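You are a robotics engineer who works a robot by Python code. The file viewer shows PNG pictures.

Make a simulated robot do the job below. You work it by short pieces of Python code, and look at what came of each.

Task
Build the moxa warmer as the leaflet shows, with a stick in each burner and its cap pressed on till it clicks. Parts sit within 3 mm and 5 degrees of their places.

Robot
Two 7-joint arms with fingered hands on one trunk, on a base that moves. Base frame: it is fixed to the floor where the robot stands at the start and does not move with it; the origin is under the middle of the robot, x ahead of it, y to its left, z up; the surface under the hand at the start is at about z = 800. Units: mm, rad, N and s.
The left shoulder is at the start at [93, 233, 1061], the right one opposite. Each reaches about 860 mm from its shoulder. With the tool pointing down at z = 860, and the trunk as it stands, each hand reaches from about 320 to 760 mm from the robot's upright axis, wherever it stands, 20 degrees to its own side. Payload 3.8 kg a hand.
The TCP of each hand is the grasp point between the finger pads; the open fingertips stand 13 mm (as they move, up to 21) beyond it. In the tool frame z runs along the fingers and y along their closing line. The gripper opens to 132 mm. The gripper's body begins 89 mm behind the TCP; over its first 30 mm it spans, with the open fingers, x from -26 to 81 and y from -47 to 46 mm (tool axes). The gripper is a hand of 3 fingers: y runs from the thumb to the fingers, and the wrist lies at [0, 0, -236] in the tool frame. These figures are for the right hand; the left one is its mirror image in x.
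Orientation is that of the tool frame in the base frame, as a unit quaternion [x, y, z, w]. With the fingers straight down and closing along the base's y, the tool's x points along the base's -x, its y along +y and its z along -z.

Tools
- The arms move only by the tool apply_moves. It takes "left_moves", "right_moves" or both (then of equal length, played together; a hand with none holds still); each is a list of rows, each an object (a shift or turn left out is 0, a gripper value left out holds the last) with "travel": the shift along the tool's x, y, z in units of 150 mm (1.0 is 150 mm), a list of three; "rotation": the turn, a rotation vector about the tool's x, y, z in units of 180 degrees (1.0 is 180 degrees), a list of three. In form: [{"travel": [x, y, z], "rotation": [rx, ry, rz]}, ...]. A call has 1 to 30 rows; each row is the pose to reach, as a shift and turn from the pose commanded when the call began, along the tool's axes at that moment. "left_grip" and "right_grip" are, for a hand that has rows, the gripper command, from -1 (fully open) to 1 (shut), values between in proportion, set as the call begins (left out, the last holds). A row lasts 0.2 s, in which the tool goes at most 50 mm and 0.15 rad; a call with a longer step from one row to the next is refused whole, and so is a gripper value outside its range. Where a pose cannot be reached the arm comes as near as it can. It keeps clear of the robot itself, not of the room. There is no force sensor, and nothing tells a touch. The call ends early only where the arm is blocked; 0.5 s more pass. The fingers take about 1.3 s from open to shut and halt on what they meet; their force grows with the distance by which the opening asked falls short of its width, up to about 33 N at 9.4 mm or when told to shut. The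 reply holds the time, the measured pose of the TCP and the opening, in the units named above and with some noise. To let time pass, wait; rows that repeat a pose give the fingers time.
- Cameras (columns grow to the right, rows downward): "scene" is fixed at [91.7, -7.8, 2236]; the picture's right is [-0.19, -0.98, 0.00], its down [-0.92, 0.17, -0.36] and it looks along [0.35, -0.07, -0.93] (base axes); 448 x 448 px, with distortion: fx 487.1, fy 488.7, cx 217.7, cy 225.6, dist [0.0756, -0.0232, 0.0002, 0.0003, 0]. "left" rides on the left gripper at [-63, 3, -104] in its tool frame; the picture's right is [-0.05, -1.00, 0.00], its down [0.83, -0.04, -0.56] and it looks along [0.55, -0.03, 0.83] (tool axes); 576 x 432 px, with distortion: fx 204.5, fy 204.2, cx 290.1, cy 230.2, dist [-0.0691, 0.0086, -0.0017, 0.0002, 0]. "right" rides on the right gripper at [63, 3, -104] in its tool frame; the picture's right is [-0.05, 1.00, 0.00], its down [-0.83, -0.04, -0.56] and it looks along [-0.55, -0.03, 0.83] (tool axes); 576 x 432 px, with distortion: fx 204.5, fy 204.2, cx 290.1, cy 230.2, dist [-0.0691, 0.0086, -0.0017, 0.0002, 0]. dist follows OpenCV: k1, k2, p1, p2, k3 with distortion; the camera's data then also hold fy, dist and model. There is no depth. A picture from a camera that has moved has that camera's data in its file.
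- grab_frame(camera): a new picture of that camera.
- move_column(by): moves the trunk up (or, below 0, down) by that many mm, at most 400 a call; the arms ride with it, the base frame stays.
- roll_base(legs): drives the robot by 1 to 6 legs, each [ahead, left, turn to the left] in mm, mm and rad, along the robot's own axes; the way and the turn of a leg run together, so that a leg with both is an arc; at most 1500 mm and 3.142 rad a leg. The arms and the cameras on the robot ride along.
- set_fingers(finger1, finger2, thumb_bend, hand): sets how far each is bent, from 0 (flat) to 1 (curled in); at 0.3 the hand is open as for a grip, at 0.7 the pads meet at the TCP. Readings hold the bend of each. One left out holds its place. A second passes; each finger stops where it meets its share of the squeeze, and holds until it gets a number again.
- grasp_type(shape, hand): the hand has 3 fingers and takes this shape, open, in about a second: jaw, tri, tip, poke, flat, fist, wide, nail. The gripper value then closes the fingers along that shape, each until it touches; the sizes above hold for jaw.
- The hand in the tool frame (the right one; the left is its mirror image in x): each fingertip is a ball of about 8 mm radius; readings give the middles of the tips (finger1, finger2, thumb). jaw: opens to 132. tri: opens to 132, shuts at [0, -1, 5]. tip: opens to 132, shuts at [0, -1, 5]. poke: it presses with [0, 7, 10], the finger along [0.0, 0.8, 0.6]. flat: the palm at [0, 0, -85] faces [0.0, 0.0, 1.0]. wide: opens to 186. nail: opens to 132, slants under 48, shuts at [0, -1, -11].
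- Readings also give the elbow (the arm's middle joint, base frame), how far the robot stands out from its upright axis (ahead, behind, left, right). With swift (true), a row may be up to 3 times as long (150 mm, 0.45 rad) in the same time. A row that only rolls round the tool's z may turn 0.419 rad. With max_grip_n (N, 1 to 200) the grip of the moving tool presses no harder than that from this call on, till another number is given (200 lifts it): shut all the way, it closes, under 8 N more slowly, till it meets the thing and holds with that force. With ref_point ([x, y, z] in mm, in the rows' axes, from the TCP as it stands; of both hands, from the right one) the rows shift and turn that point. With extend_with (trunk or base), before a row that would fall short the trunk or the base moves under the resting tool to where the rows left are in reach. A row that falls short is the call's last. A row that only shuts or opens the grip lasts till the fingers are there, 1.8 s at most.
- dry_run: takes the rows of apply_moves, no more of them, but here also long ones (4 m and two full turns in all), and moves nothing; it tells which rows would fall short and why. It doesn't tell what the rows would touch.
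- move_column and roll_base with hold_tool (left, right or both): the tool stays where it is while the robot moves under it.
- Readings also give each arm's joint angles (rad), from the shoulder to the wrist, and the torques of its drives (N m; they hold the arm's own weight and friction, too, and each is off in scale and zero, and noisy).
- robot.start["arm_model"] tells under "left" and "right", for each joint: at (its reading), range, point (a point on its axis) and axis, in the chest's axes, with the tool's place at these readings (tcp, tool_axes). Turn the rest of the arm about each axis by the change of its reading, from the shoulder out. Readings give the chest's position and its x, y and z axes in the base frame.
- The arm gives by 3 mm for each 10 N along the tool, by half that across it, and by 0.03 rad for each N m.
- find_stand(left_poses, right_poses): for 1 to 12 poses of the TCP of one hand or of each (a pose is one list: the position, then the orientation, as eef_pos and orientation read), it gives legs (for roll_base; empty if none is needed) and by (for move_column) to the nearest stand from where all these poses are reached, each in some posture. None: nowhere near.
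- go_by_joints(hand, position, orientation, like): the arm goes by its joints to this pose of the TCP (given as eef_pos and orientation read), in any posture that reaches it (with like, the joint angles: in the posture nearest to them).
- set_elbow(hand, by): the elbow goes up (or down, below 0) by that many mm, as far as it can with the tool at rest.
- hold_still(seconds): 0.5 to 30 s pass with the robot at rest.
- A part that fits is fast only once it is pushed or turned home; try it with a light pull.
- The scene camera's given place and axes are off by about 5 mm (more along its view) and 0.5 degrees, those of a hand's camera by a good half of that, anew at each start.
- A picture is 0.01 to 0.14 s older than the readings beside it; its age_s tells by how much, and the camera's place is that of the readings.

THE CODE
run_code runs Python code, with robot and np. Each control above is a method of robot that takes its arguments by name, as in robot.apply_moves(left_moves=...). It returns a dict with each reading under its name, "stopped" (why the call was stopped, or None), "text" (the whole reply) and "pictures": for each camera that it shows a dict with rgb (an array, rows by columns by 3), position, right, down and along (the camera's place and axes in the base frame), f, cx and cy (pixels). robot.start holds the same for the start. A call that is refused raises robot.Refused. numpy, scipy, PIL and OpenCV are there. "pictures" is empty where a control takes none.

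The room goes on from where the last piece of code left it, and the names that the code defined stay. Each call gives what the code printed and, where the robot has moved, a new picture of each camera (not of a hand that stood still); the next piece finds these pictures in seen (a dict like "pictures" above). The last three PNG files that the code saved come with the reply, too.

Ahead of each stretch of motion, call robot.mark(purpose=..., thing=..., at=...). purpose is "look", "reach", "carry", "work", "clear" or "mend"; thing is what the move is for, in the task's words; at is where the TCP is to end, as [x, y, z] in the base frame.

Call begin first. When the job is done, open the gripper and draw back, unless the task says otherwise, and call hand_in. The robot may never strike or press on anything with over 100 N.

Request:
begin()

```text
The code runs in /workdir/runs/start0.
time: 0.0
left_eef_pos: [473.9, 76.5, 1076.7]
left_orientation: [-0.001, 1.0, 0.0, 0.001]
left_grip_width: 131.9
left_shape: jaw
left_bend: [0.3, 0.3, 0.3]
left_fingertips: [[-12.1, 74.1, 4.9], [12.3, 74.4, 5.1], [0.4, -75.2, 4.5]]
left_joint angles: [2.327, 0.897, -1.014, 1.555, -1.211, 2.011, -0.257]
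left_joint torques: [21.12, 1.97, 5.13, -1.79, 0.08, 0.03, -0.06]
left_elbow: [379.7, 325.5, 1177.1]
right_eef_pos: [367.7, -237.7, 1033.7]
right_orientation: [0.0, 1.0, 0.0, 0.001]
right_grip_width: 131.7
right_shape: jaw
right_bend: [0.3, 0.3, 0.3]
right_fingertips: [[12.1, 74.2, 5.4], [-11.9, 73.8, 4.5], [-0.1, -74.7, 4.2]]
right_joint angles: [1.953, 1.456, -0.653, 2.14, 2.135, -2.011, -0.243]
right_joint torques: [7.5, 6.28, 3.74, -3.65, -0.06, -0.06, 0.01]
right_elbow: [280.5, -488.6, 1129.1]
trunk travel left (down, up): [-350.0, 132.0]
robot x, y, heading: [1.5, 1.5, 0.001]
stands out: [562.0, 280.0, 399.0, 558.0]
chest position: [47.3, -0.1, 1049.9]
chest axes: [[0.874, 0.0, -0.4859], [0.0, 1.0, 0.0], [0.4859, 0.0, 0.874]]
at 0 s; pictures: scene, right, left
```

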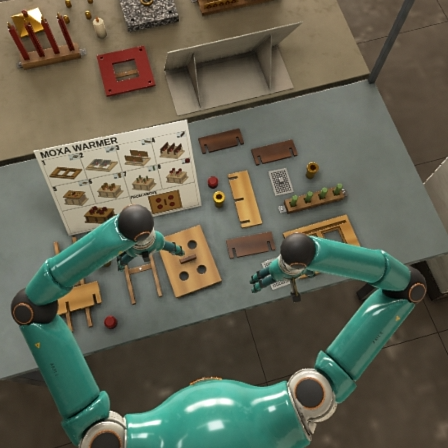

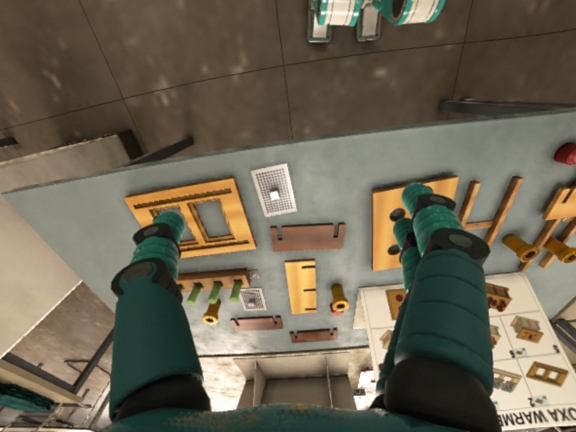

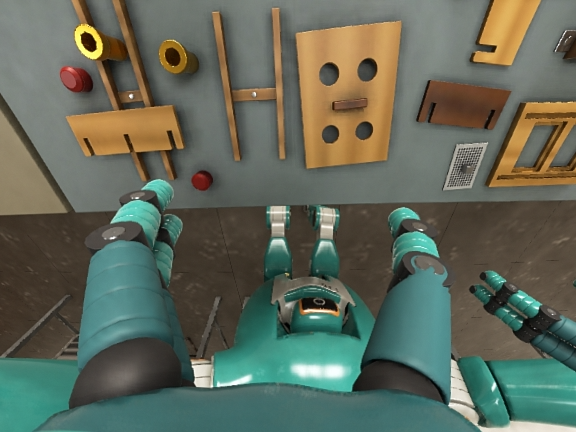

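```python
import cv2, os, json
from PIL import Image
print(robot.start.keys())
P=robot.start['pictures']
for k,v in P.items():
    print(k,{a:(b if a!='rgb' else b.shape) for a,b in v.items()})
def save(img,name,box=None,s=1):
    if box is not None:
        img=img[box[1]:box[3],box[0]:box[2]]
    im=Image.fromarray(np.ascontiguousarray(img))
    if s!=1: im=im.resize((int(im.width*s),int(im.height*s)),Image.BICUBIC)
    im.save(name)
save(P['scene']['rgb'],'a.png',(25,110,215,245),6)
save(P['scene']['rgb'],'b.png',(170,110,380,310),5)
save(P['scene']['rgb'],'c.png',(20,200,230,350),5)
print(robot.start['arm_model'])
print(os.getcwd(), os.listdir('.'))
```

```text
dict_keys(['stopped', 'text', 'time', 'left_eef_pos', 'left_orientation', 'left_grip_width', 'left_shape', 'left_bend', 'left_fingertips', 'left_joint angles', 'left_joint torques', 'left_elbow', 'right_eef_pos', 'right_orientation', 'right_grip_width', 'right_shape', 'right_bend', 'right_fingertips', 'right_joint angles', 'right_joint torques', 'right_elbow', 'trunk travel left (down, up)', 'robot x, y, heading', 'stands out', 'chest position', 'chest axes', 'pictures', 'arm_model'])
scene {'position': array([  91.7,   -7.8, 2236. ]), 'right': array([-0.1855, -0.9826,  0.    ]), 'down': array([-0.9171,  0.1731, -0.3591]), 'along': array([ 0.3529, -0.0666, -0.9333]), 'f': 487.1, 'cx': 217.7, 'cy': 225.6, 'fy': 488.7, 'dist': array([ 0.0756, -0.0232,  0.0002,  0.0003,  0.    ]), 'model': 'radial', 'age_s': 0.096, 'rgb': (448, 448, 3)}
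right {'position': array([ 306.2, -234. , 1139.1]), 'right': array([ 5.250e-02,  9.987e-01, -7.000e-04]), 'down': array([ 0.8291, -0.0432,  0.5574]), 'along': array([ 0.5566, -0.0298, -0.8303]), 'f': 204.5, 'cx': 290.1, 'cy': 230.2, 'fy': 204.2, 'dist': array([-0.0691,  0.0086, -0.0017,  0.0002,  0.    ]), 'model': 'radial', 'age_s': 0.023, 'rgb': (432, 576, 3)}
left {'position': array([ 535.4,   80.7, 1182.8]), 'right': array([ 5.480e-02, -9.985e-01,  2.000e-04]), 'down': array([-0.8307, -0.0456,  0.5549]), 'along': array([-0.5541, -0.0305, -0.8319]), 'f': 204.5, 'cx': 290.1, 'cy': 230.2, 'fy': 204.2, 'dist': array([-0.0691,  0.0086, -0.0017,  0.0002,  0.    ]), 'model': 'radial', 'age_s': 0.029, 'rgb': (432, 576, 3)}
{'left': {'at': [2.32583, 0.89727, -1.01386, 1.55439, -1.21056, 2.00992, -0.25726], 'range': [[-1.15192, 2.96706], [-0.40143, 2.56563], [-2.56563, 2.56563], [0.03491, 2.51327], [-2.86234, 2.86234], [-2.00713, 2.00713], [-3.00197, 3.00197]], 'point': [[20.0, 173.9, 0.0], [34.9, 232.7, 32.8], [93.1, 268.5, 101.3], [228.5, 325.9, 275.0], [245.9, 254.0, 341.8], [245.0, 77.0, 439.8], [271.7, 76.9, 391.8]], 'axis': [[0.0, -0.9553, -0.2955], [-0.6854, -0.2152, 0.6957], [-0.6021, -0.3699, -0.7076], [0.7983, -0.295, -0.5251], [0.0047, 0.8748, -0.4844], [0.845, 0.2556, 0.4697], [-0.486, 0.0005, 0.874]], 'slides': [False, False, False, False, False, False, False], 'tcp': [359.8, 76.8, 233.3], 'tool_axes': [[-0.874, -0.0013, -0.486], [-0.0009, 1.0, -0.0011], [0.486, -0.0005, -0.874]]}, 'right': {'at': [1.95372, 1.45508, -0.65206, 2.13908, 2.13419, -2.00992, -0.24208], 'range': [[-1.15192, 2.96706], [-0.40143, 2.56563], [-2.56563, 2.56563], [0.03491, 2.51327], [-2.86234, 2.86234], [-2.00713, 2.00713], [-3.00197, 3.00197]], 'point': [[20.0, -173.9, 0.0], [38.9, -234.6,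 26.8], [75.2, -314.9, 66.9], [166.1, -486.8, 185.0], [177.2, -415.7, 253.9], [173.6, -237.8, 350.3], [200.5, -237.8, 302.3]], 'axis': [[0.0, -0.9553, 0.2955], [0.3736, -0.2741, -0.8862], [0.3746, -0.8294, 0.4145], [-0.9012, -0.2206, 0.373], [-0.0179, 0.879, 0.4765], [0.8474, -0.2396, 0.4739], [0.488, -0.0006, -0.8729]], 'slides': [False, False, False, False, False, False, False], 'tcp': [288.9, -237.9, 144.0], 'tool_axes': [[-0.8729, -0.0001, -0.488], [0.0002, 1.0, -0.0006], [0.488, -0.0006, -0.8729]]}}
/workdir/runs/start0 ['now.json', '.link', '.new', 'a.png', '.mark', 'c.png', '.shown', 'printed.txt', 'pics', 'b.png']
at 0 s; pictures: a.png, b.png, c.png
```

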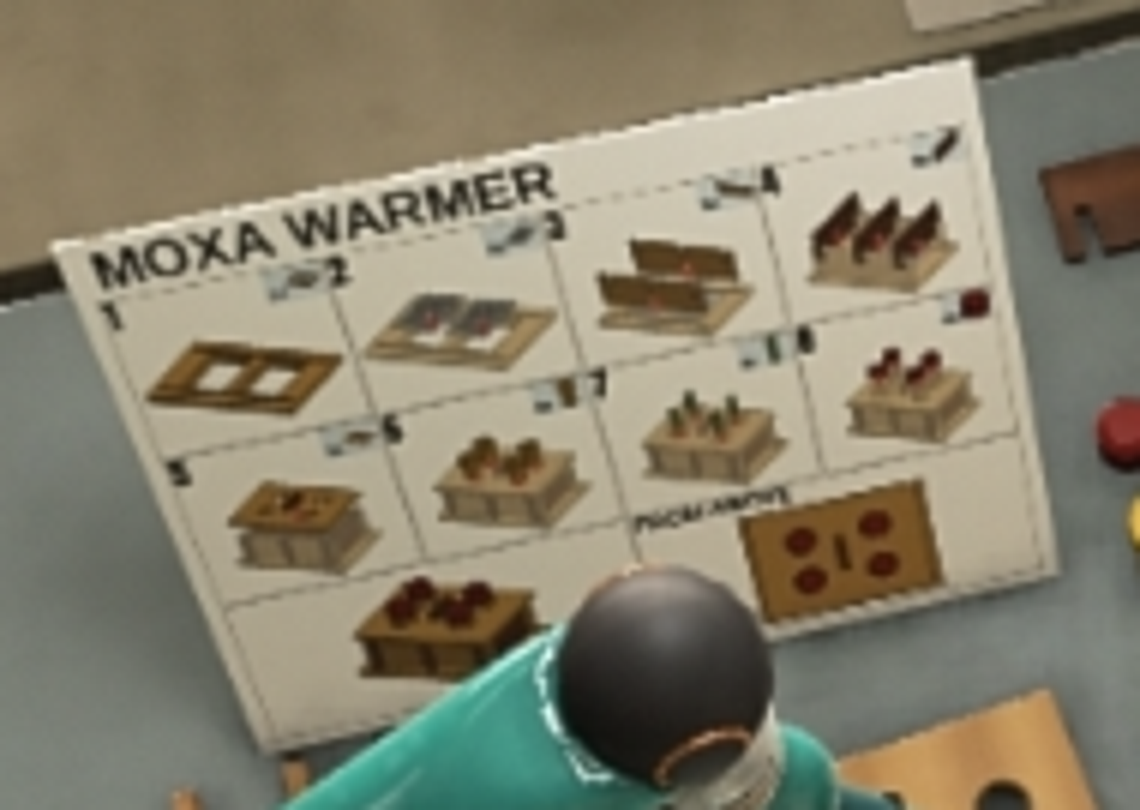

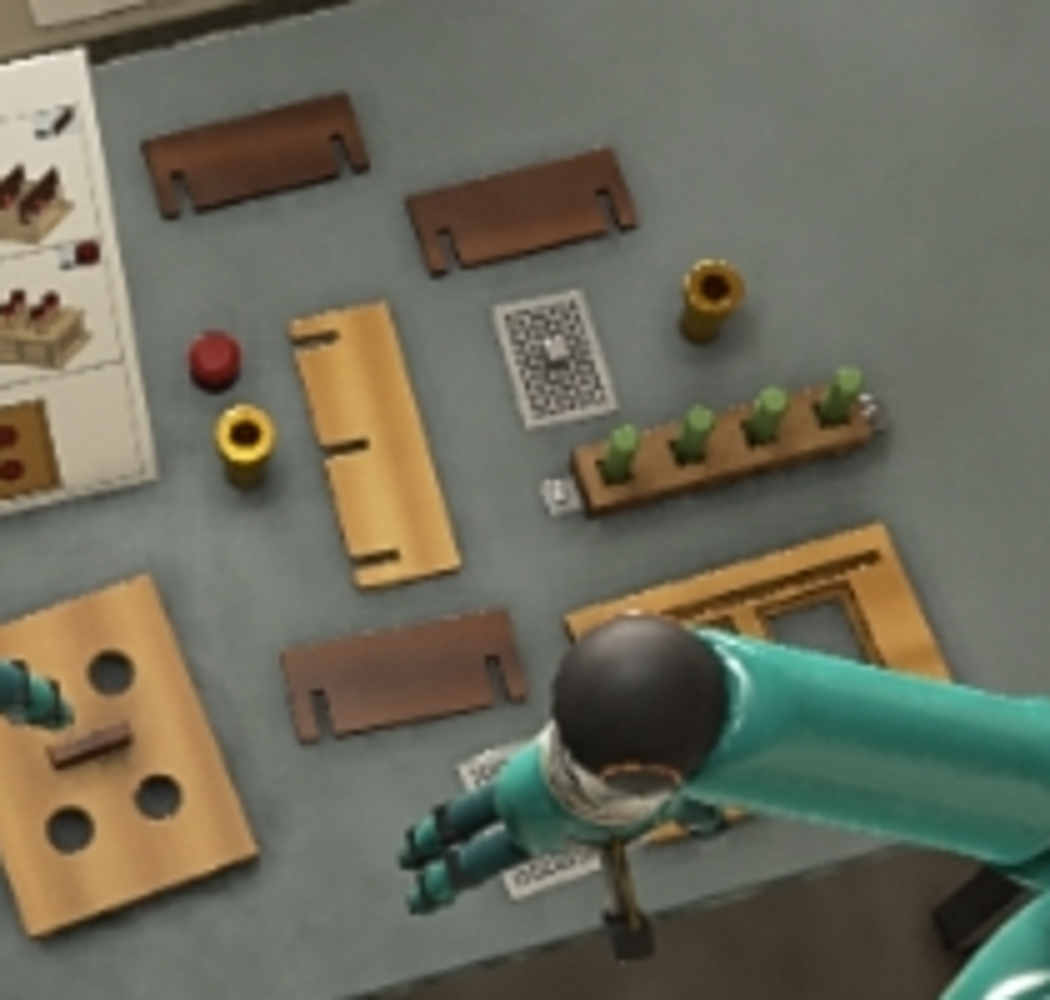

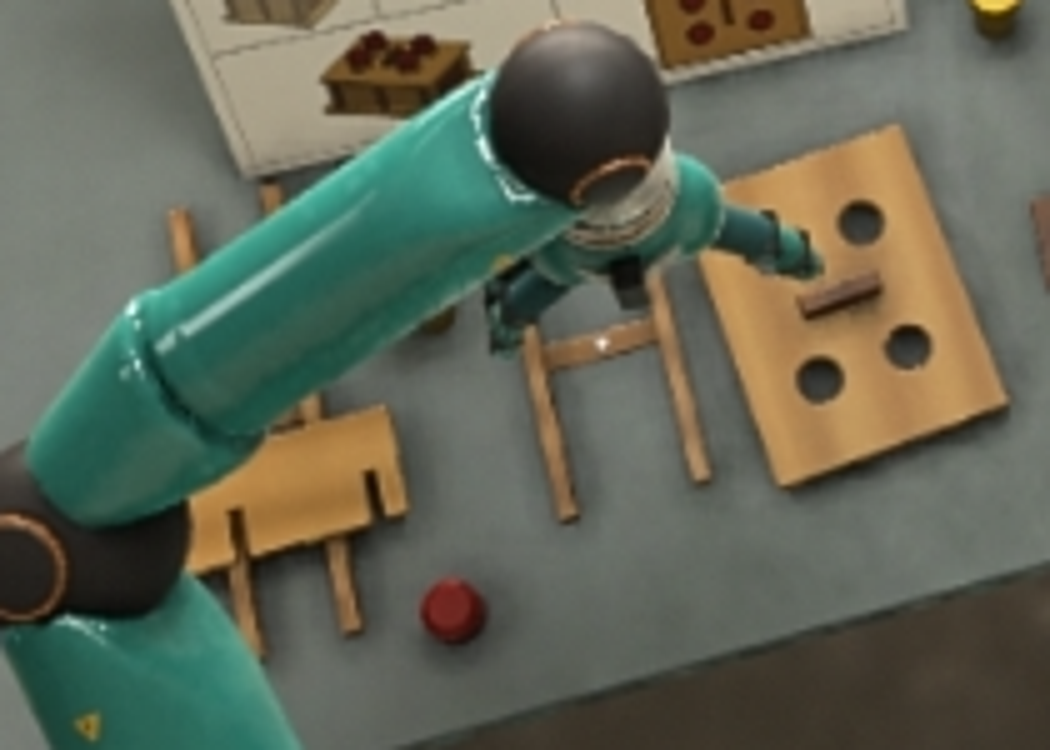

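```python
save(P['left']['rgb'],'a.png',(40,0,310,220),4.5)
save(P['left']['rgb'],'b.png',(290,0,576,220),4.5)
save(P['right']['rgb'][::-1,::-1],'c.png',(200,60,470,290),4.5)
```

```text
at 0 s; pictures: a.png, b.png, c.png
```

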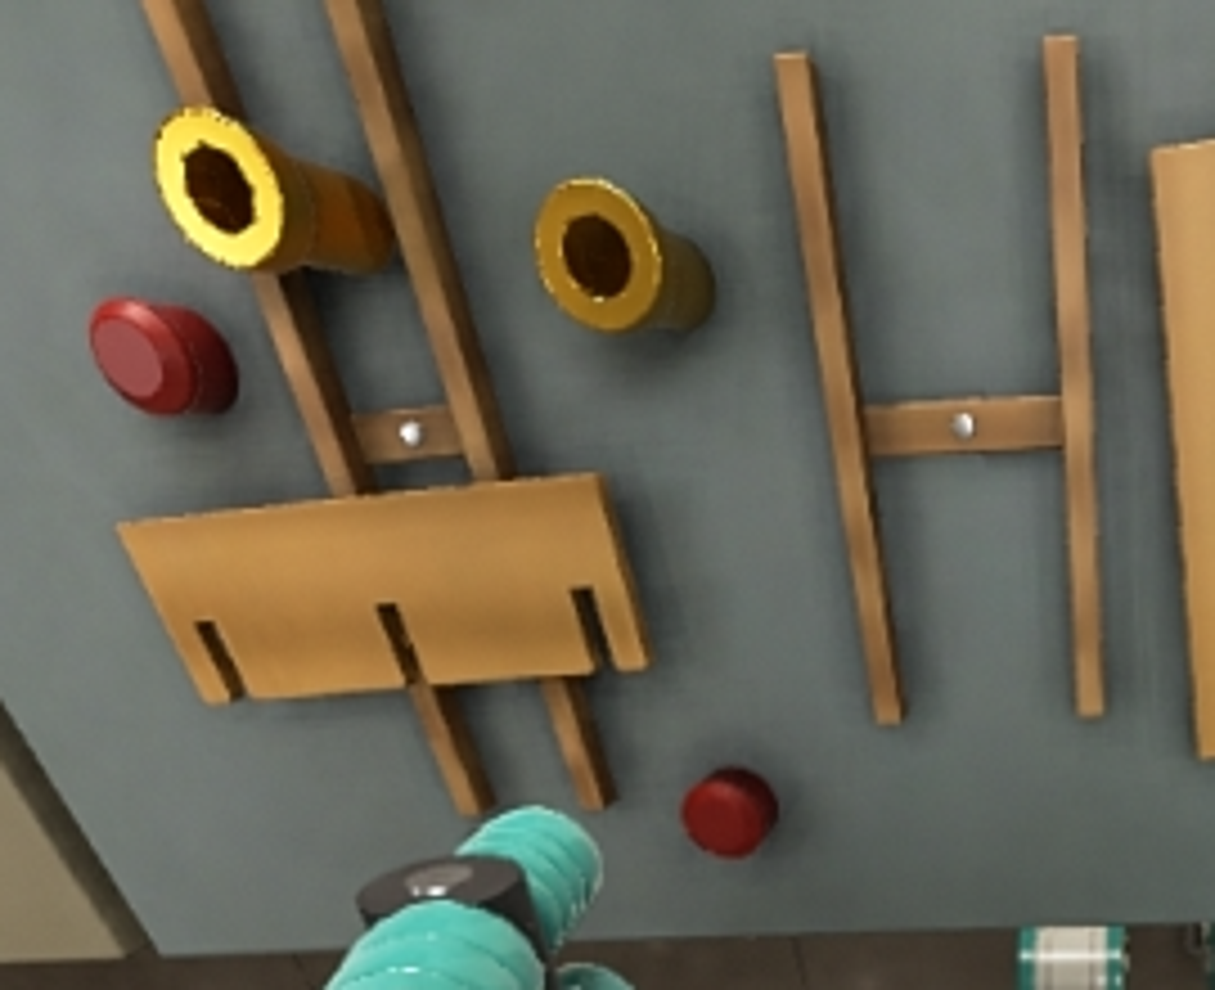

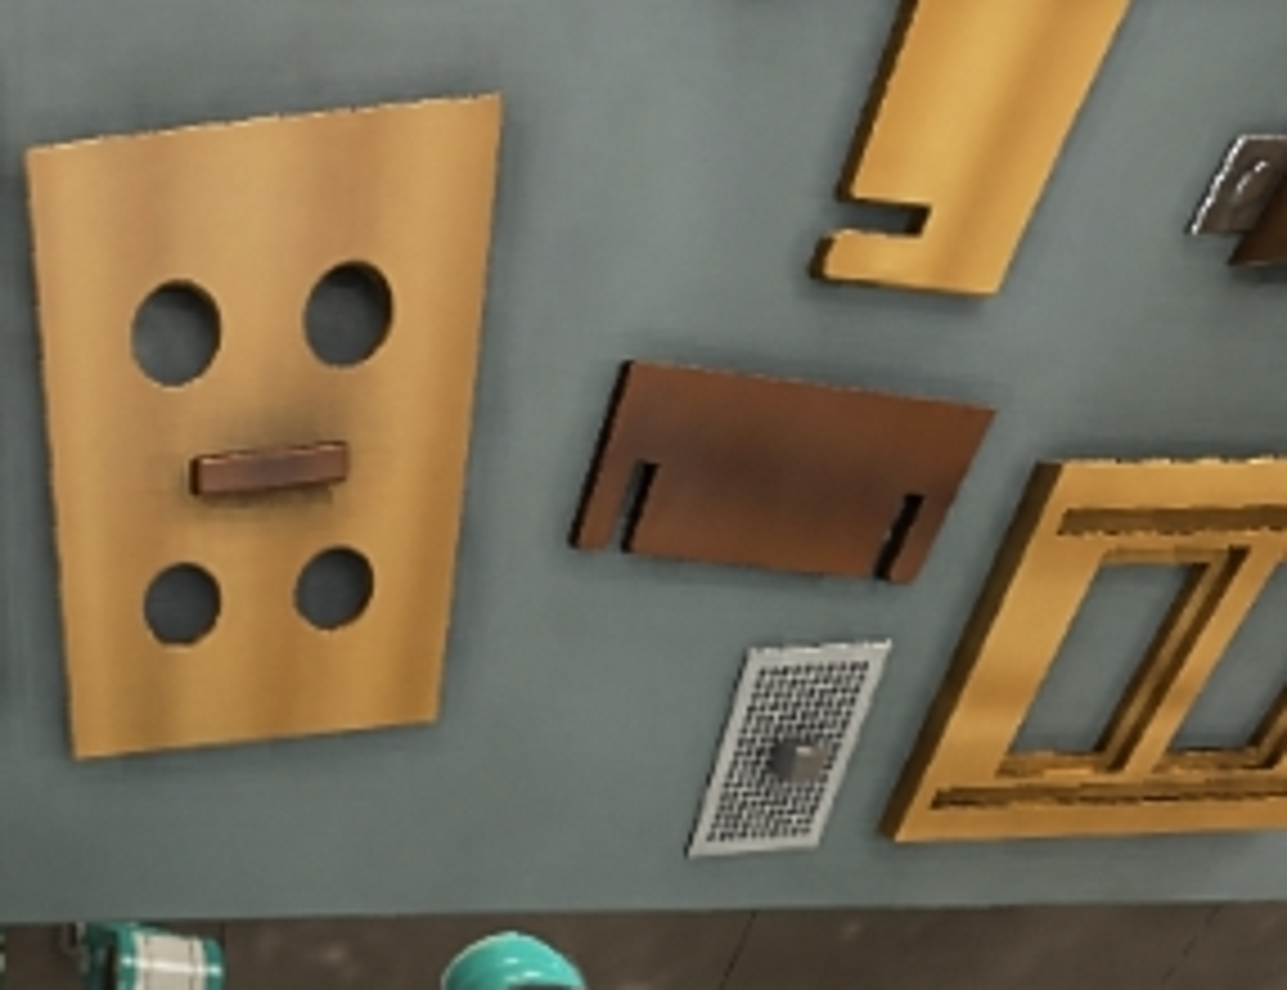

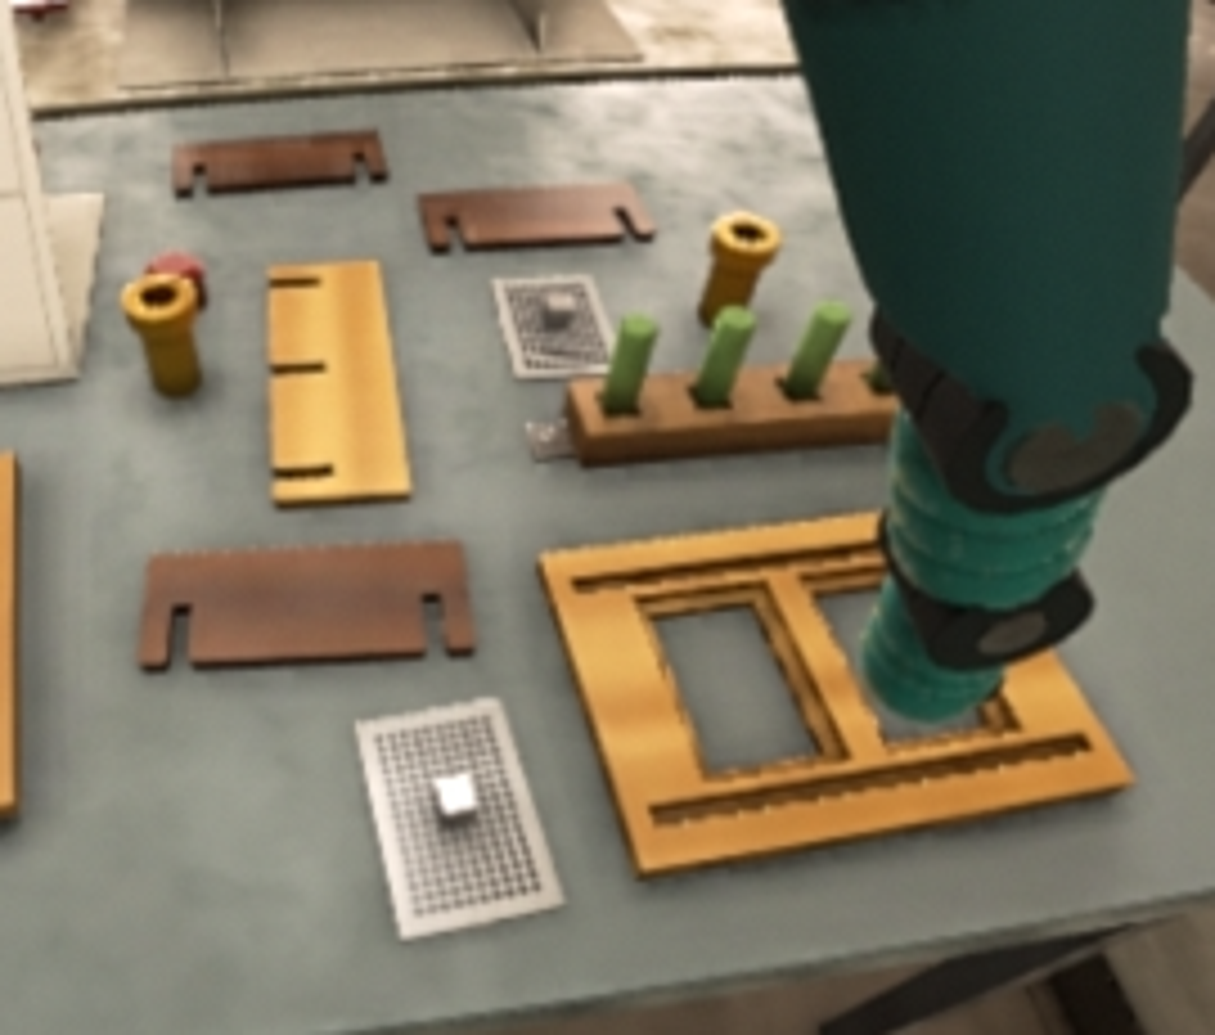

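```python
import time
from scipy.spatial.transform import Rotation as Rot, Slerp
from scipy.optimize import least_squares
np.set_printoptions(precision=2,suppress=True,linewidth=160)
def camR(c):
    M=np.array([c['right'],c['down'],c['along']],float)
    u,s,vt=np.linalg.svd(M); return u@vt
def camK(c): return np.array([[c['f'],0,c['cx']],[0,c.get('fy',c['f']),c['cy']],[0,0,1.]])
def proj(c,X):
    X=np.asarray(X,float); sh=X.shape[:-1]; X=X.reshape(-1,3)
    Y=(X-c['position'])@camR(c).T
    z=np.maximum(Y[:,2],1e-3)
    x=Y[:,0]/z;y=Y[:,1]/z
    k1,k2,p1,p2,k3=c['dist']; r2=x*x+y*y
    d=1+k1*r2+k2*r2*r2+k3*r2**3
    xd=x*d+2*p1*x*y+p2*(r2+2*x*x); yd=y*d+p1*(r2+2*y*y)+2*p2*x*y
    return np.stack([c['f']*xd+c['cx'],c['fy']*yd+c['cy']],-1).reshape(sh+(2,))
def ray(c,uv):
    uv=np.asarray(uv,float); sh=uv.shape[:-1]; uv=uv.reshape(-1,2)
    xd=(uv[:,0]-c['cx'])/c['f']; yd=(uv[:,1]-c['cy'])/c['fy']
    k1,k2,p1,p2,k3=c['dist']; x=xd.copy();y=yd.copy()
    for _ in range(60):
        r2=x*x+y*y; d=1+k1*r2+k2*r2*r2+k3*r2**3
        x=(xd-2*p1*x*y-p2*(r2+2*x*x))/d; y=(yd-p1*(r2+2*y*y)-2*p2*x*y)/d
    D=np.stack([x,y,np.ones_like(x)],-1)@camR(c)
    D/=np.linalg.norm(D,axis=1,keepdims=True)
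    return D.reshape(sh+(3,))
def onz(c,uv,z):
    D=ray(c,uv); t=(z-c['position'][2])/D[...,2]
    return c['position']+D*t[...,None]
def tri(obs):
    A=np.zeros((3,3));b=np.zeros(3)
    for c,uv in obs:
        d=ray(c,uv); M=np.eye(3)-np.outer(d,d); A+=M;b+=M@c['position']
    X=np.linalg.solve(A,b)
    X=least_squares(lambda X:np.concatenate([proj(c,X)-uv for c,uv in obs]),X).x
    return X,[np.round(proj(c,X)-uv,1).tolist() for c,uv in obs]
def ortho(c,z,x0,x1,y0,y1,s=2,grid=50,img=None):
    xs=x1-(np.arange(int((x1-x0)*s))+.5)/s; ys=y1-(np.arange(int((y1-y0)*s))+.5)/s
    X,Y=np.meshgrid(xs,ys,indexing='ij')
    uv=proj(c,np.stack([X,Y,np.full_like(X,z)],-1)).astype(np.float32)
    o=cv2.remap(c['rgb'] if img is None else img,uv[...,0],uv[...,1],cv2.INTER_CUBIC)
    if grid:
        for x in range(int(np.ceil(x0/grid))*grid,int(x1)+1,grid):
            r=int((x1-x)*s); 
            for y in range(int(np.ceil(y0/grid))*grid,int(y1)+1,grid):
                cc=int((y1-y)*s); cv2.drawMarker(o,(cc,r),(255,0,255),cv2.MARKER_CROSS,7,1)
            cv2.putText(o,str(x),(2,r-2),0,.4,(255,255,0),1)
        for y in range(int(np.ceil(y0/grid))*grid,int(y1)+1,grid):
            cv2.putText(o,str(y),(int((y1-y)*s)+2,12),0,.4,(255,255,0),1)
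    return o
def avg(cam,n=6):
    fr=[robot.grab_frame(camera=cam) for _ in range(n)]
    fr=[f['pictures'][cam] for f in fr]
    c=dict(fr[-1]); c['rgb']=np.clip(np.mean([f['rgb'].astype(float) for f in fr],0)+.5,0,255).astype(np.uint8)
    for k in ('position','right','down','along'): c[k]=np.mean([f[k] for f in fr],0)
    c['spread']=np.std([f['position'] for f in fr],0)
    return c
r=robot.grab_frame(camera='left'); print({k:v for k,v in r.items() if k!='pictures'})
S0=avg('scene');L0=avg('left');R0=avg('right')
print(L0['spread'],L0['position'],R0['position'])
save(ortho(S0,800,250,950,-600,550,1.2),'a.png')
save(ortho(L0,800,250,700,-500,500,1.4),'b.png')
save(ortho(R0,800,250,950,-600,550,1.2),'c.png')
```

```text
{'stopped': None, 'text': 'taken', 'taken': ''}
[0. 0. 0.] [ 535.4   80.7 1182.8] [ 306.2 -234.  1139.1]
at 0 s; pictures: a.png, b.png, c.png
```

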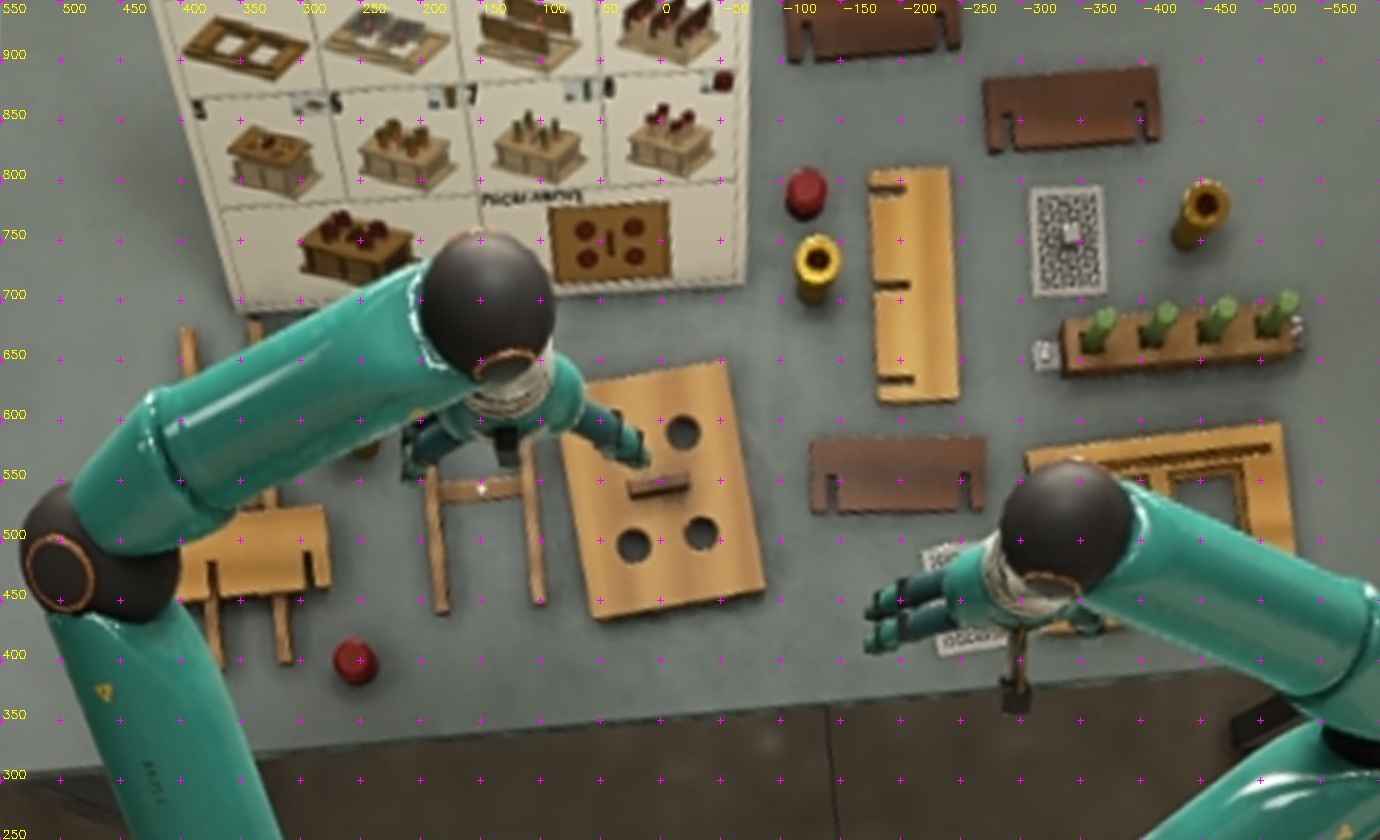

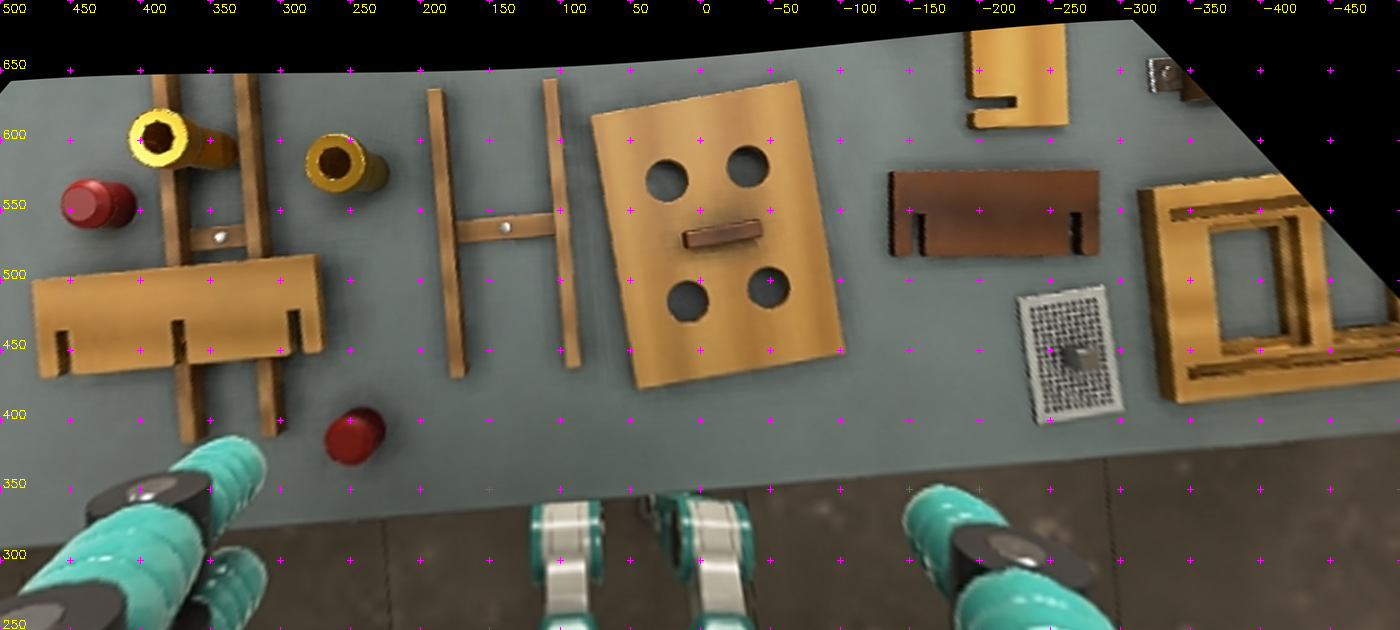

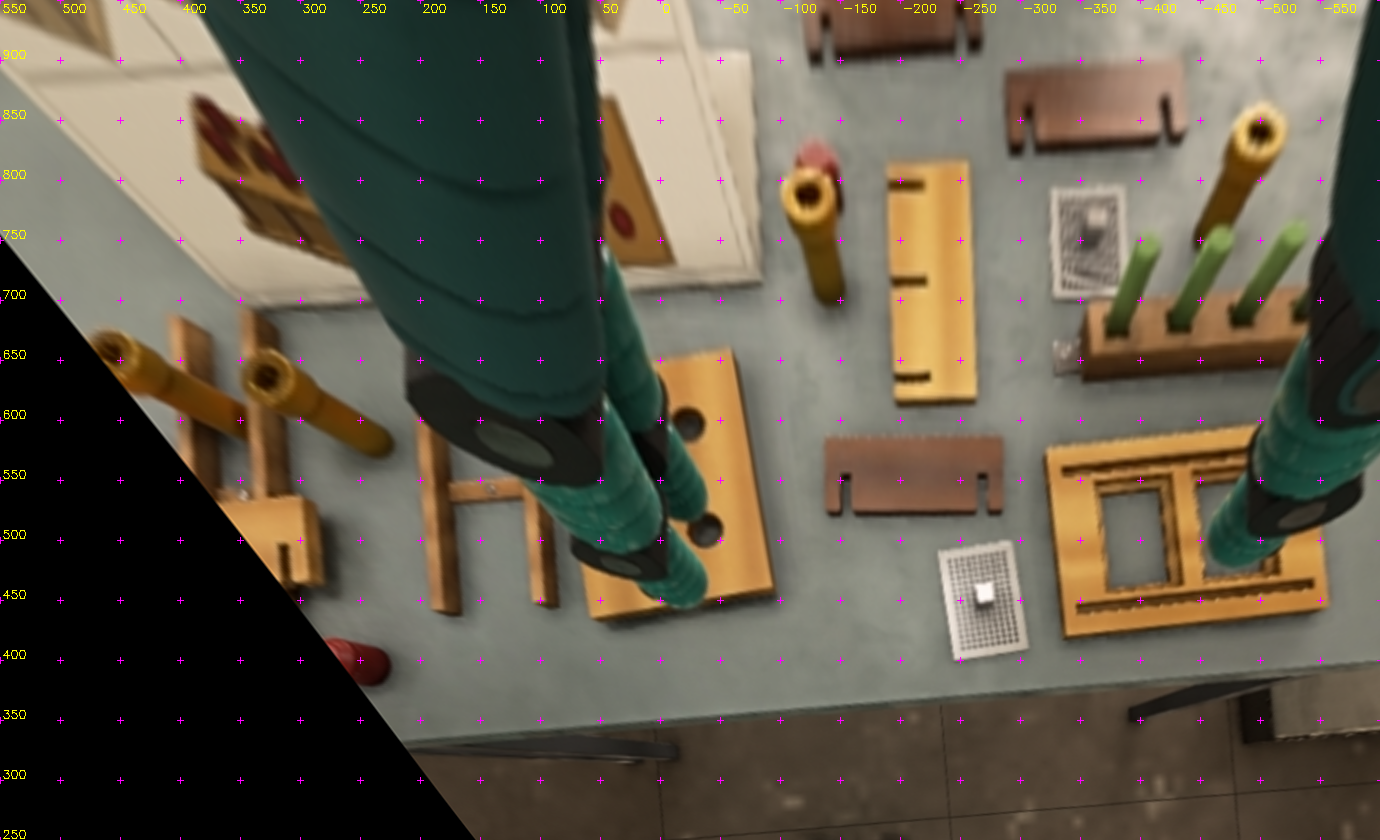

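```python
from scipy.ndimage import map_coordinates, gaussian_filter
import copy
def T4(R=np.eye(3),p=(0,0,0)):
    T=np.eye(4);T[:3,:3]=R;T[:3,3]=p;return T
def Rz(a): return Rot.from_euler('z',a,degrees=True).as_matrix()
def Rx(a): return Rot.from_euler('x',a,degrees=True).as_matrix()
def Ry(a): return Rot.from_euler('y',a,degrees=True).as_matrix()
def RV(v): return Rot.from_rotvec(np.radians(v)).as_matrix()
def tf(T,X): return np.asarray(X,float)@T[:3,:3].T+T[:3,3]
inv=np.linalg.inv
def rect(a,b,cx=0,cy=0): return np.array([[cx-a/2,cy-b/2],[cx+a/2,cy-b/2],[cx+a/2,cy+b/2],[cx-a/2,cy+b/2]],float)
def circ(r,cx=0,cy=0,n=32):
    t=np.arange(n)*2*np.pi/n; r=r*(1+(np.pi/n)**2/3); return np.stack([cx+r*np.cos(t),cy+r*np.sin(t)],1)
# a prism: (loops, z0, z1, flags); flags: 'nb' no bottom edges, 'nt' no top edges, 'ne' no edges (only hides)
def slotted(L,H,slots,w,d):
    pts=[[-L/2,-H/2],[L/2,-H/2],[L/2,H/2]]
    for s in sorted(slots,reverse=True): pts+=[[s+w/2,H/2],[s+w/2,H/2-d],[s-w/2,H/2-d],[s-w/2,H/2]]
    return np.array(pts+[[-L/2,H/2]],float)
def g_long(p): return [([slotted(p['lL'],p['lH'],[-p['lS'],0,p['lS']],p['lw'],p['ld'])],-p['t']/2,p['t']/2,'')]   # +y = top edge
def g_cross(p): return [([-slotted(p['cL'],p['cH'],[-p['cS'],p['cS']],p['cw'],p['cd'])],-p['t']/2,p['t']/2,'')]   # +y = top edge
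def g_lid(p):
    hs=[circ(p['hr'],a*p['hx'],b*p['hy']) for a in(-1,1) for b in(-1,1)]
    return [([rect(p['dL'],p['dW'])]+hs,-p['dt'],0,''),([rect(p['kw'],p['kl'])],0,p['kh'],'')]   # origin at top face
def g_base(p):
    gr=[rect(p['gL'],p['gw'],0,s*p['gS']) for s in(-1,1)]
    rc=[rect(p['ra'],p['rb'],s*p['rS'],0) for s in(-1,1)]
    wi=[rect(p['wa'],p['wb'],s*p['rS'],0) for s in(-1,1)]
    o=rect(p['bL'],p['bW'])
    return [([o]+gr+rc,p['bt']-p['rd'],p['bt'],'nb'),([o]+wi,0,p['bt']-p['rd'],'no')]
def g_mesh(p): return [([rect(p['ma'],p['mb'])],0,p['mt'],'nb'),([rect(p['mk'],p['mk2'])],p['mt'],p['mh'],'nb')]
def g_burner(p): return [([circ(p['ur'])],0,p['uh']-p['uc'],'nt'),([circ(p['uR']),circ(p['ui'])],p['uh']-p['uc'],p['uh'],'')]
def g_cap(p): return [([circ(p['pr'])],0,p['ph'],'')]
def g_stick(p): return [([circ(p['sr'])],0,p['sh'],'nb')]
def g_rail(p): return [([rect(p['aL'],p['aw'],0,s*p['aS'])],0,p['ah'],'') for s in(-1,1)]
def g_rail2(p): return [([rect(p['eL'],p['ew'],0,s*p['eS'])],0,p['eh'],'') for s in(-1,1)]
def g_rack(p): return [([rect(p['qL'],p['qW'])]+[rect(p['qa'],p['qa'],(i-1.5)*p['qS'],0) for i in range(4)],0,p['qh'],'')]
GEO=dict(long=g_long,cross=g_cross,lid=g_lid,base=g_base,mesh=g_mesh,burner=g_burner,cap=g_cap,stick=g_stick,rail=g_rail,rail2=g_rail2,rack=g_rack)
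PR=dict(tz=800.,t=6.,lL=194.,lH=66.,lS=80.,lw=8.,ld=30.,cL=146.,cH=60.,cS=56.,cw=8.,cd=30.,
 dL=194.,dW=146.,dt=6.,hr=15.,hx=42.,hy=28.,kw=10.,kl=50.,kh=16.,
 bL=212.,bW=152.,bt=12.,gL=194.,gw=8.,gS=56.,ra=62.,rb=92.,rS=40.,wa=50.,wb=80.,rd=4.,
 ma=60.,mb=90.,mt=2.,mk=13.,mk2=13.,mh=16.,ur=13.5,uR=17.,ui=9.,uh=60.,uc=16.,pr=17.,ph=26.,sr=7.,sh=70.,
 aL=280.,aw=10.,aS=27.,ah=22.,eL=198.,ew=10.,eS=40.,eh=14.,qL=190.,qW=36.,qa=18.,qS=48.,qh=28.)
# object instances: name -> kind, pose params name.x .y .z (above the table) .a (yaw) .rx .ry
OBJ={}
def addobj(n,kind,x,y,a=0,z=0,rx=0,ry=0,parent=None):
    OBJ[n]=dict(kind=kind,parent=parent)
    for k,v in zip(('x','y','z','a','rx','ry'),(x,y,z,a,rx,ry)): PR[n+'.'+k]=float(v)
def objT(n,p,view=None):
    o=OBJ[n]
    R=Rz(p[n+'.a'])
    if p[n+'.rx'] or p[n+'.ry']: R=R@Rx(p[n+'.rx'])@Ry(p[n+'.ry'])
    T=T4(R,(p[n+'.x'],p[n+'.y'],p[n+'.z']))
    par=o['parent']
    if par is None:
        T[2,3]+=p['tz']+(p['t']/2 if o['kind'] in('long','cross') else 0); return T
    if par in('left','right'): return handT(view,par,p)@T@o.get('pre',np.eye(4))
    return objT(par,p,view)@T@o.get('pre',np.eye(4))
def d6(p,n):
    v=[p.get(n+'.%d'%i,0.) for i in range(6)]
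    return T4(RV(v[3:]),v[:3]) if any(v) else np.eye(4)
def handT(view,h,p): return view['tcp'][h]@d6(p,view['shot']+h)
def viewcam(view,p):
    c=view['c']; T=T4(camR(c).T,c['position'])
    h=view['cam']
    if h!='scene':
        T=view['tcp'][h]@d6(p,view['shot']+h)@inv(view['tcp'][h])@T
    T=T@d6(p,h)
    o=dict(c);o['position']=T[:3,3];o['right'],o['down'],o['along']=T[:3,0],T[:3,1],T[:3,2]
    s=1+p.get(h+'.f',0)/100; o['f']=c['f']*s;o['fy']=c['fy']*s
    return o
def edges(prisms,eye):
    E=[]
    for loops,z0,z1,fl in prisms:
        if 'ne' in fl: continue
        for li,l in enumerate(loops):
            n=len(l); nx=np.roll(l,-1,0)
            for z,ok in((z1,'nt' not in fl and not('no' in fl and li==0)),(z0,'nb' not in fl and (li==0 or n<20 or z1-z0<10))):
                if ok: E.append(np.concatenate([l,np.full((n,1),z),nx,np.full((n,1),z)],1))
            if n<20: E.append(np.concatenate([l,np.full((n,1),z0),l,np.full((n,1),z1)],1))
            elif li==0:
                c=l.mean(0);r=np.linalg.norm(l[0]-c);d=eye[:2]-c;D=np.linalg.norm(d)
                a0=np.arctan2(d[1],d[0]);da=np.arccos(min(r/D,1.))
                for s in(-1,1):
                    q=c+r*np.array([np.cos(a0+s*da),np.sin(a0+s*da)]);E.append(np.array([[*q,z0,*q,z1]]))
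    return np.concatenate(E).reshape(-1,2,3)
def inside(l,Q):
    a=l[None];b=np.roll(l,-1,0)[None];x=Q[:,0:1];y=Q[:,1:2]
    with np.errstate(all='ignore'):
        c=((a[...,1]>y)!=(b[...,1]>y))&(x<(b[...,0]-a[...,0])*(y-a[...,1])/(b[...,1]-a[...,1])+a[...,0])
    return c.sum(1)%2==1
def hidden(prisms,eye,X,eps=0.6):
    D=eye-X;Ln=np.linalg.norm(D,axis=1);D=D/Ln[:,None];H=np.zeros(len(X),bool)
    for loops,z0,z1,fl in prisms:
        with np.errstate(all='ignore'):
            for z in(z0,z1):
                t=(z-X[:,2])/D[:,2];Q=X+D*t[:,None];m=np.zeros(len(X),bool)
                for l in loops: m^=inside(l,Q)
                H|=m&(t>eps)&(t<Ln)
            for l in loops:
                e=np.roll(l,-1,0)-l
                den=D[:,0:1]*e[None,:,1]-D[:,1:2]*e[None,:,0]
                w=l[None]-X[:,None,:2]
                t=(w[...,0]*e[None,:,1]-w[...,1]*e[None,:,0])/den
                s=(w[...,0]*D[:,1:2]-w[...,1]*D[:,0:1])/den
                z=X[:,2:3]+D[:,2:3]*t
                H|=((t>(eps if len(l)<20 else 3))&(t<Ln[:,None])&(s>=0)&(s<=1)&(z>z0)&(z<z1)).any(1)
    return H
def worldedges(n,p,view,c):
    T=objT(n,p,view);eye=tf(inv(T),c['position'])
    return tf(T,edges(GEO[OBJ[n]['kind']](p),eye))
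def samples(view,p,names=None,step=2.5):
    c=viewcam(view,p);out={}
    occ=[(inv(objT(m,p,view)),GEO[OBJ[m]['kind']](p)) for m in view['objs']]
    h,w=c['rgb'].shape[:2];R=camR(c)
    for n in (view['objs'] if names is None else names):
        E=worldedges(n,p,view,c);uv=proj(c,E);L=np.linalg.norm(uv[:,1]-uv[:,0],axis=1)
        Y=(E-c['position'])@R.T;ok=(Y[...,2]>15).all(1)&(np.abs(Y[...,:2]/Y[...,2:]).max(2).min(1)<2.2)
        ei=[];ts=[]
        for i in np.where(ok)[0]:
            k=int(min(max(1,L[i]//step),150));ei+=[i]*k;ts+=list((np.arange(k)+.5)/k)
        if not ei: continue
        ei=np.array(ei);ts=np.array(ts);X=E[ei,0]+(E[ei,1]-E[ei,0])*ts[:,None]
        u=proj(c,X);d=proj(c,X+(E[ei,1]-E[ei,0])*1e-3)-u;d/=np.linalg.norm(d,axis=1,keepdims=True)+1e-12
        Y=(X-c['position'])@R.T
        vis=(u[:,0]>4)&(u[:,0]<w-5)&(u[:,1]>4)&(u[:,1]<h-5)&(np.hypot(Y[:,0],Y[:,1])<2.3*Y[:,2])
        for Ti,pr in occ:
            if vis.any(): vis[vis]&=~hidden(pr,tf(Ti,c['position']),tf(Ti,X[vis]))
        if vis.any(): out[n]=dict(ei=ei[vis],t=ts[vis],u=u[vis],d=d[vis])
    return out
def robotmask(view):
    if 'mask' not in view:
        hsv=cv2.cvtColor(cv2.GaussianBlur(view['c']['rgb'],(0,0),1.0),cv2.COLOR_RGB2HSV)
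        m=((hsv[...,0]>68)&(hsv[...,0]<105)&(hsv[...,1]>85)).astype(np.uint8)
        m=cv2.morphologyEx(m,cv2.MORPH_OPEN,np.ones((3,3)))
        k=cv2.getStructuringElement(cv2.MORPH_ELLIPSE,(41,41) if view['cam']!='scene' else (7,7))
        m=cv2.dilate(m,np.ones((7,7)) if view['cam']!='scene' else np.ones((5,5)))
        view['mask']=m>0
    return view['mask']
def measure(view,p,names=None,win=2.,sep=1.6,thr=5):
    S=samples(view,p,None);img=view['c']['rgb'].astype(np.float32);M=robotmask(view)
    if not S: return {}
    allu=np.concatenate([s['u'] for s in S.values()]);alld=np.concatenate([s['d'] for s in S.values()])
    out={}
    ss=np.arange(-win-1.5,win+1.51,.25)
    for n,s in S.items():
        if names is not None and n not in names: continue
        u,d=s['u'],s['d'];nr=np.stack([-d[:,1],d[:,0]],1)
        Q=u[:,None,None]+ss[None,:,None,None]*nr[:,None,None]+np.array([-1,0,1.])[None,None,:,None]*d[:,None,None]
        Qf=Q.reshape(len(u),-1,2).astype(np.float32)
        pr=cv2.remap(img,Qf[...,0],Qf[...,1],cv2.INTER_CUBIC,borderMode=cv2.BORDER_REPLICATE).reshape(len(u),len(ss),3,3).mean(2)
        g=np.linalg.norm(pr[:,4:]-pr[:,:-4],axis=2);sg=ss[2:-2]
        pk=(g[:,1:-1]>=g[:,:-2])&(g[:,1:-1]>g[:,2:])&(g[:,1:-1]>thr)&(np.abs(sg[1:-1])<=win)
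        sc=np.where(pk,g[:,1:-1]**.7*np.exp(-.5*(sg[1:-1]/(win*.6))**2),0);j=sc.argmax(1)+1;i=np.arange(len(u))
        a,b,cc=g[i,j-1],g[i,j],g[i,j+1];off=sg[j]+.25*.5*(a-cc)/np.minimum(a-2*b+cc,-1e-6)
        ok=(sc.max(1)>0)&~M[u[:,1].round().astype(int),u[:,0].round().astype(int)]
        dv=allu[None]-u[:,None];dn=np.abs((dv*nr[:,None]).sum(2));dt=np.abs((dv*d[:,None]).sum(2))
        near=((dn>.25)&(dn<sep)&(dt<1.5)&(np.abs(alld@d.T).T>.9)).any(1)
        w=np.where(near,.3,1.)*np.clip(b/25,.2,1)
        if ok.sum(): out[n]=dict(ei=s['ei'][ok],t=s['t'][ok],m=(u+nr*off[:,None])[ok],n=nr[ok],w=w[ok])
    return out
def resid(view,p,meas):
    c=viewcam(view,p);r=[]
    for n,s in meas.items():
        E=worldedges(n,p,view,c);X=E[s['ei'],0]+(E[s['ei'],1]-E[s['ei'],0])*s['t'][:,None]
        r.append(((proj(c,X)-s['m'])*s['n']).sum(1)*s['w'])
    return np.concatenate(r) if r else np.zeros(0)
def overlay(view,name,box=None,s=4,names=None,p=None,ret=False,flip=False,gam=1):
    p=p or PR;S=samples(view,p,names,step=1.2);img=view['c']['rgb']
    if box is None:
        if S:
            U=np.concatenate([v['u'] for v in S.values()]);box=(max(0,int(U[:,0].min())-12),max(0,int(U[:,1].min())-12),min(img.shape[1],int(U[:,0].max())+13),min(img.shape[0],int(U[:,1].max())+13))
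        else: box=(0,0,img.shape[1],img.shape[0])
    if s is None: s=min(1100/(box[2]-box[0]),800/(box[3]-box[1]),10)
    o=cv2.resize(img[box[1]:box[3],box[0]:box[2]],None,fx=s,fy=s,interpolation=cv2.INTER_CUBIC)
    if gam!=1: o=(255*(o/255.)**gam).astype(np.uint8)
    for v in S.values():
        for u in v['u']:
            q=((u-box[:2]+.5)*s-.5).round().astype(int);cv2.rectangle(o,tuple(map(int,q)),(int(q[0]+1),int(q[1]+1)),(0,255,255),-1)
    if flip: o=o[::-1,::-1]
    if ret: return o
    save(o,name);print(name,'box',box,'s',round(s,2))
def tcpT(r,h): return T4(Rot.from_quat(r[h+'_orientation']).as_matrix(),r[h+'_eef_pos'])
VIEWS={}
def addview(shot,cam,c,r,objs):
    v=dict(shot=shot,cam=cam,c=c,tcp={h:tcpT(r,h) for h in('left','right')},objs=list(objs),r={k:x for k,x in r.items() if k!='pictures'});VIEWS[shot+cam[0]]=v;return v
print('frames differ:',np.abs(L0['rgb'].astype(int)-P['left']['rgb']).mean())
addobj('base','base',503,-435,96.5);addobj('m1','mesh',447,-264,98);addobj('m2','mesh',747,-355,92)
addobj('wA','long',710,-225,1.5);addobj('wB','long',479,358,95,z=22)
addobj('c1','cross',551,-207,-89.5);addobj('c2','cross',857,-360,-85.5);addobj('c3','cross',927,-192,-85.5)
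addobj('lid','lid',533,-11,9.8,z=12)
addobj('b1','burner',709,-140);addobj('b2','burner',755,-457);addobj('b3','burner',577,236);addobj('b4','burner',593,344)
addobj('k1','cap',782,-131);addobj('k2','cap',396,240);addobj('k3','cap',555,418)
addobj('r1','rail',533,344,4.5);addobj('r2','rail2',538,139,4.5);addobj('rack','rack',657,-441,94.5)
ALL=list(OBJ)
for cam,c in(('scene',S0),('left',L0),('right',R0)): addview('s0',cam,c,robot.start,ALL)
overlay(VIEWS['s0l'],'a.png',(40,0,310,220),4.5)
overlay(VIEWS['s0l'],'b.png',(290,0,576,220),4.5)
overlay(VIEWS['s0r'],'c.png',(110,150,380,360),4.5,flip=True)
```

```text
frames differ: 1.6900130744170097
a.png box (40, 0, 310, 220) s 4.5
b.png box (290, 0, 576, 220) s 4.5
c.png box (110, 150, 380, 360) s 4.5
at 0 s; pictures: a.png, b.png, c.png
```

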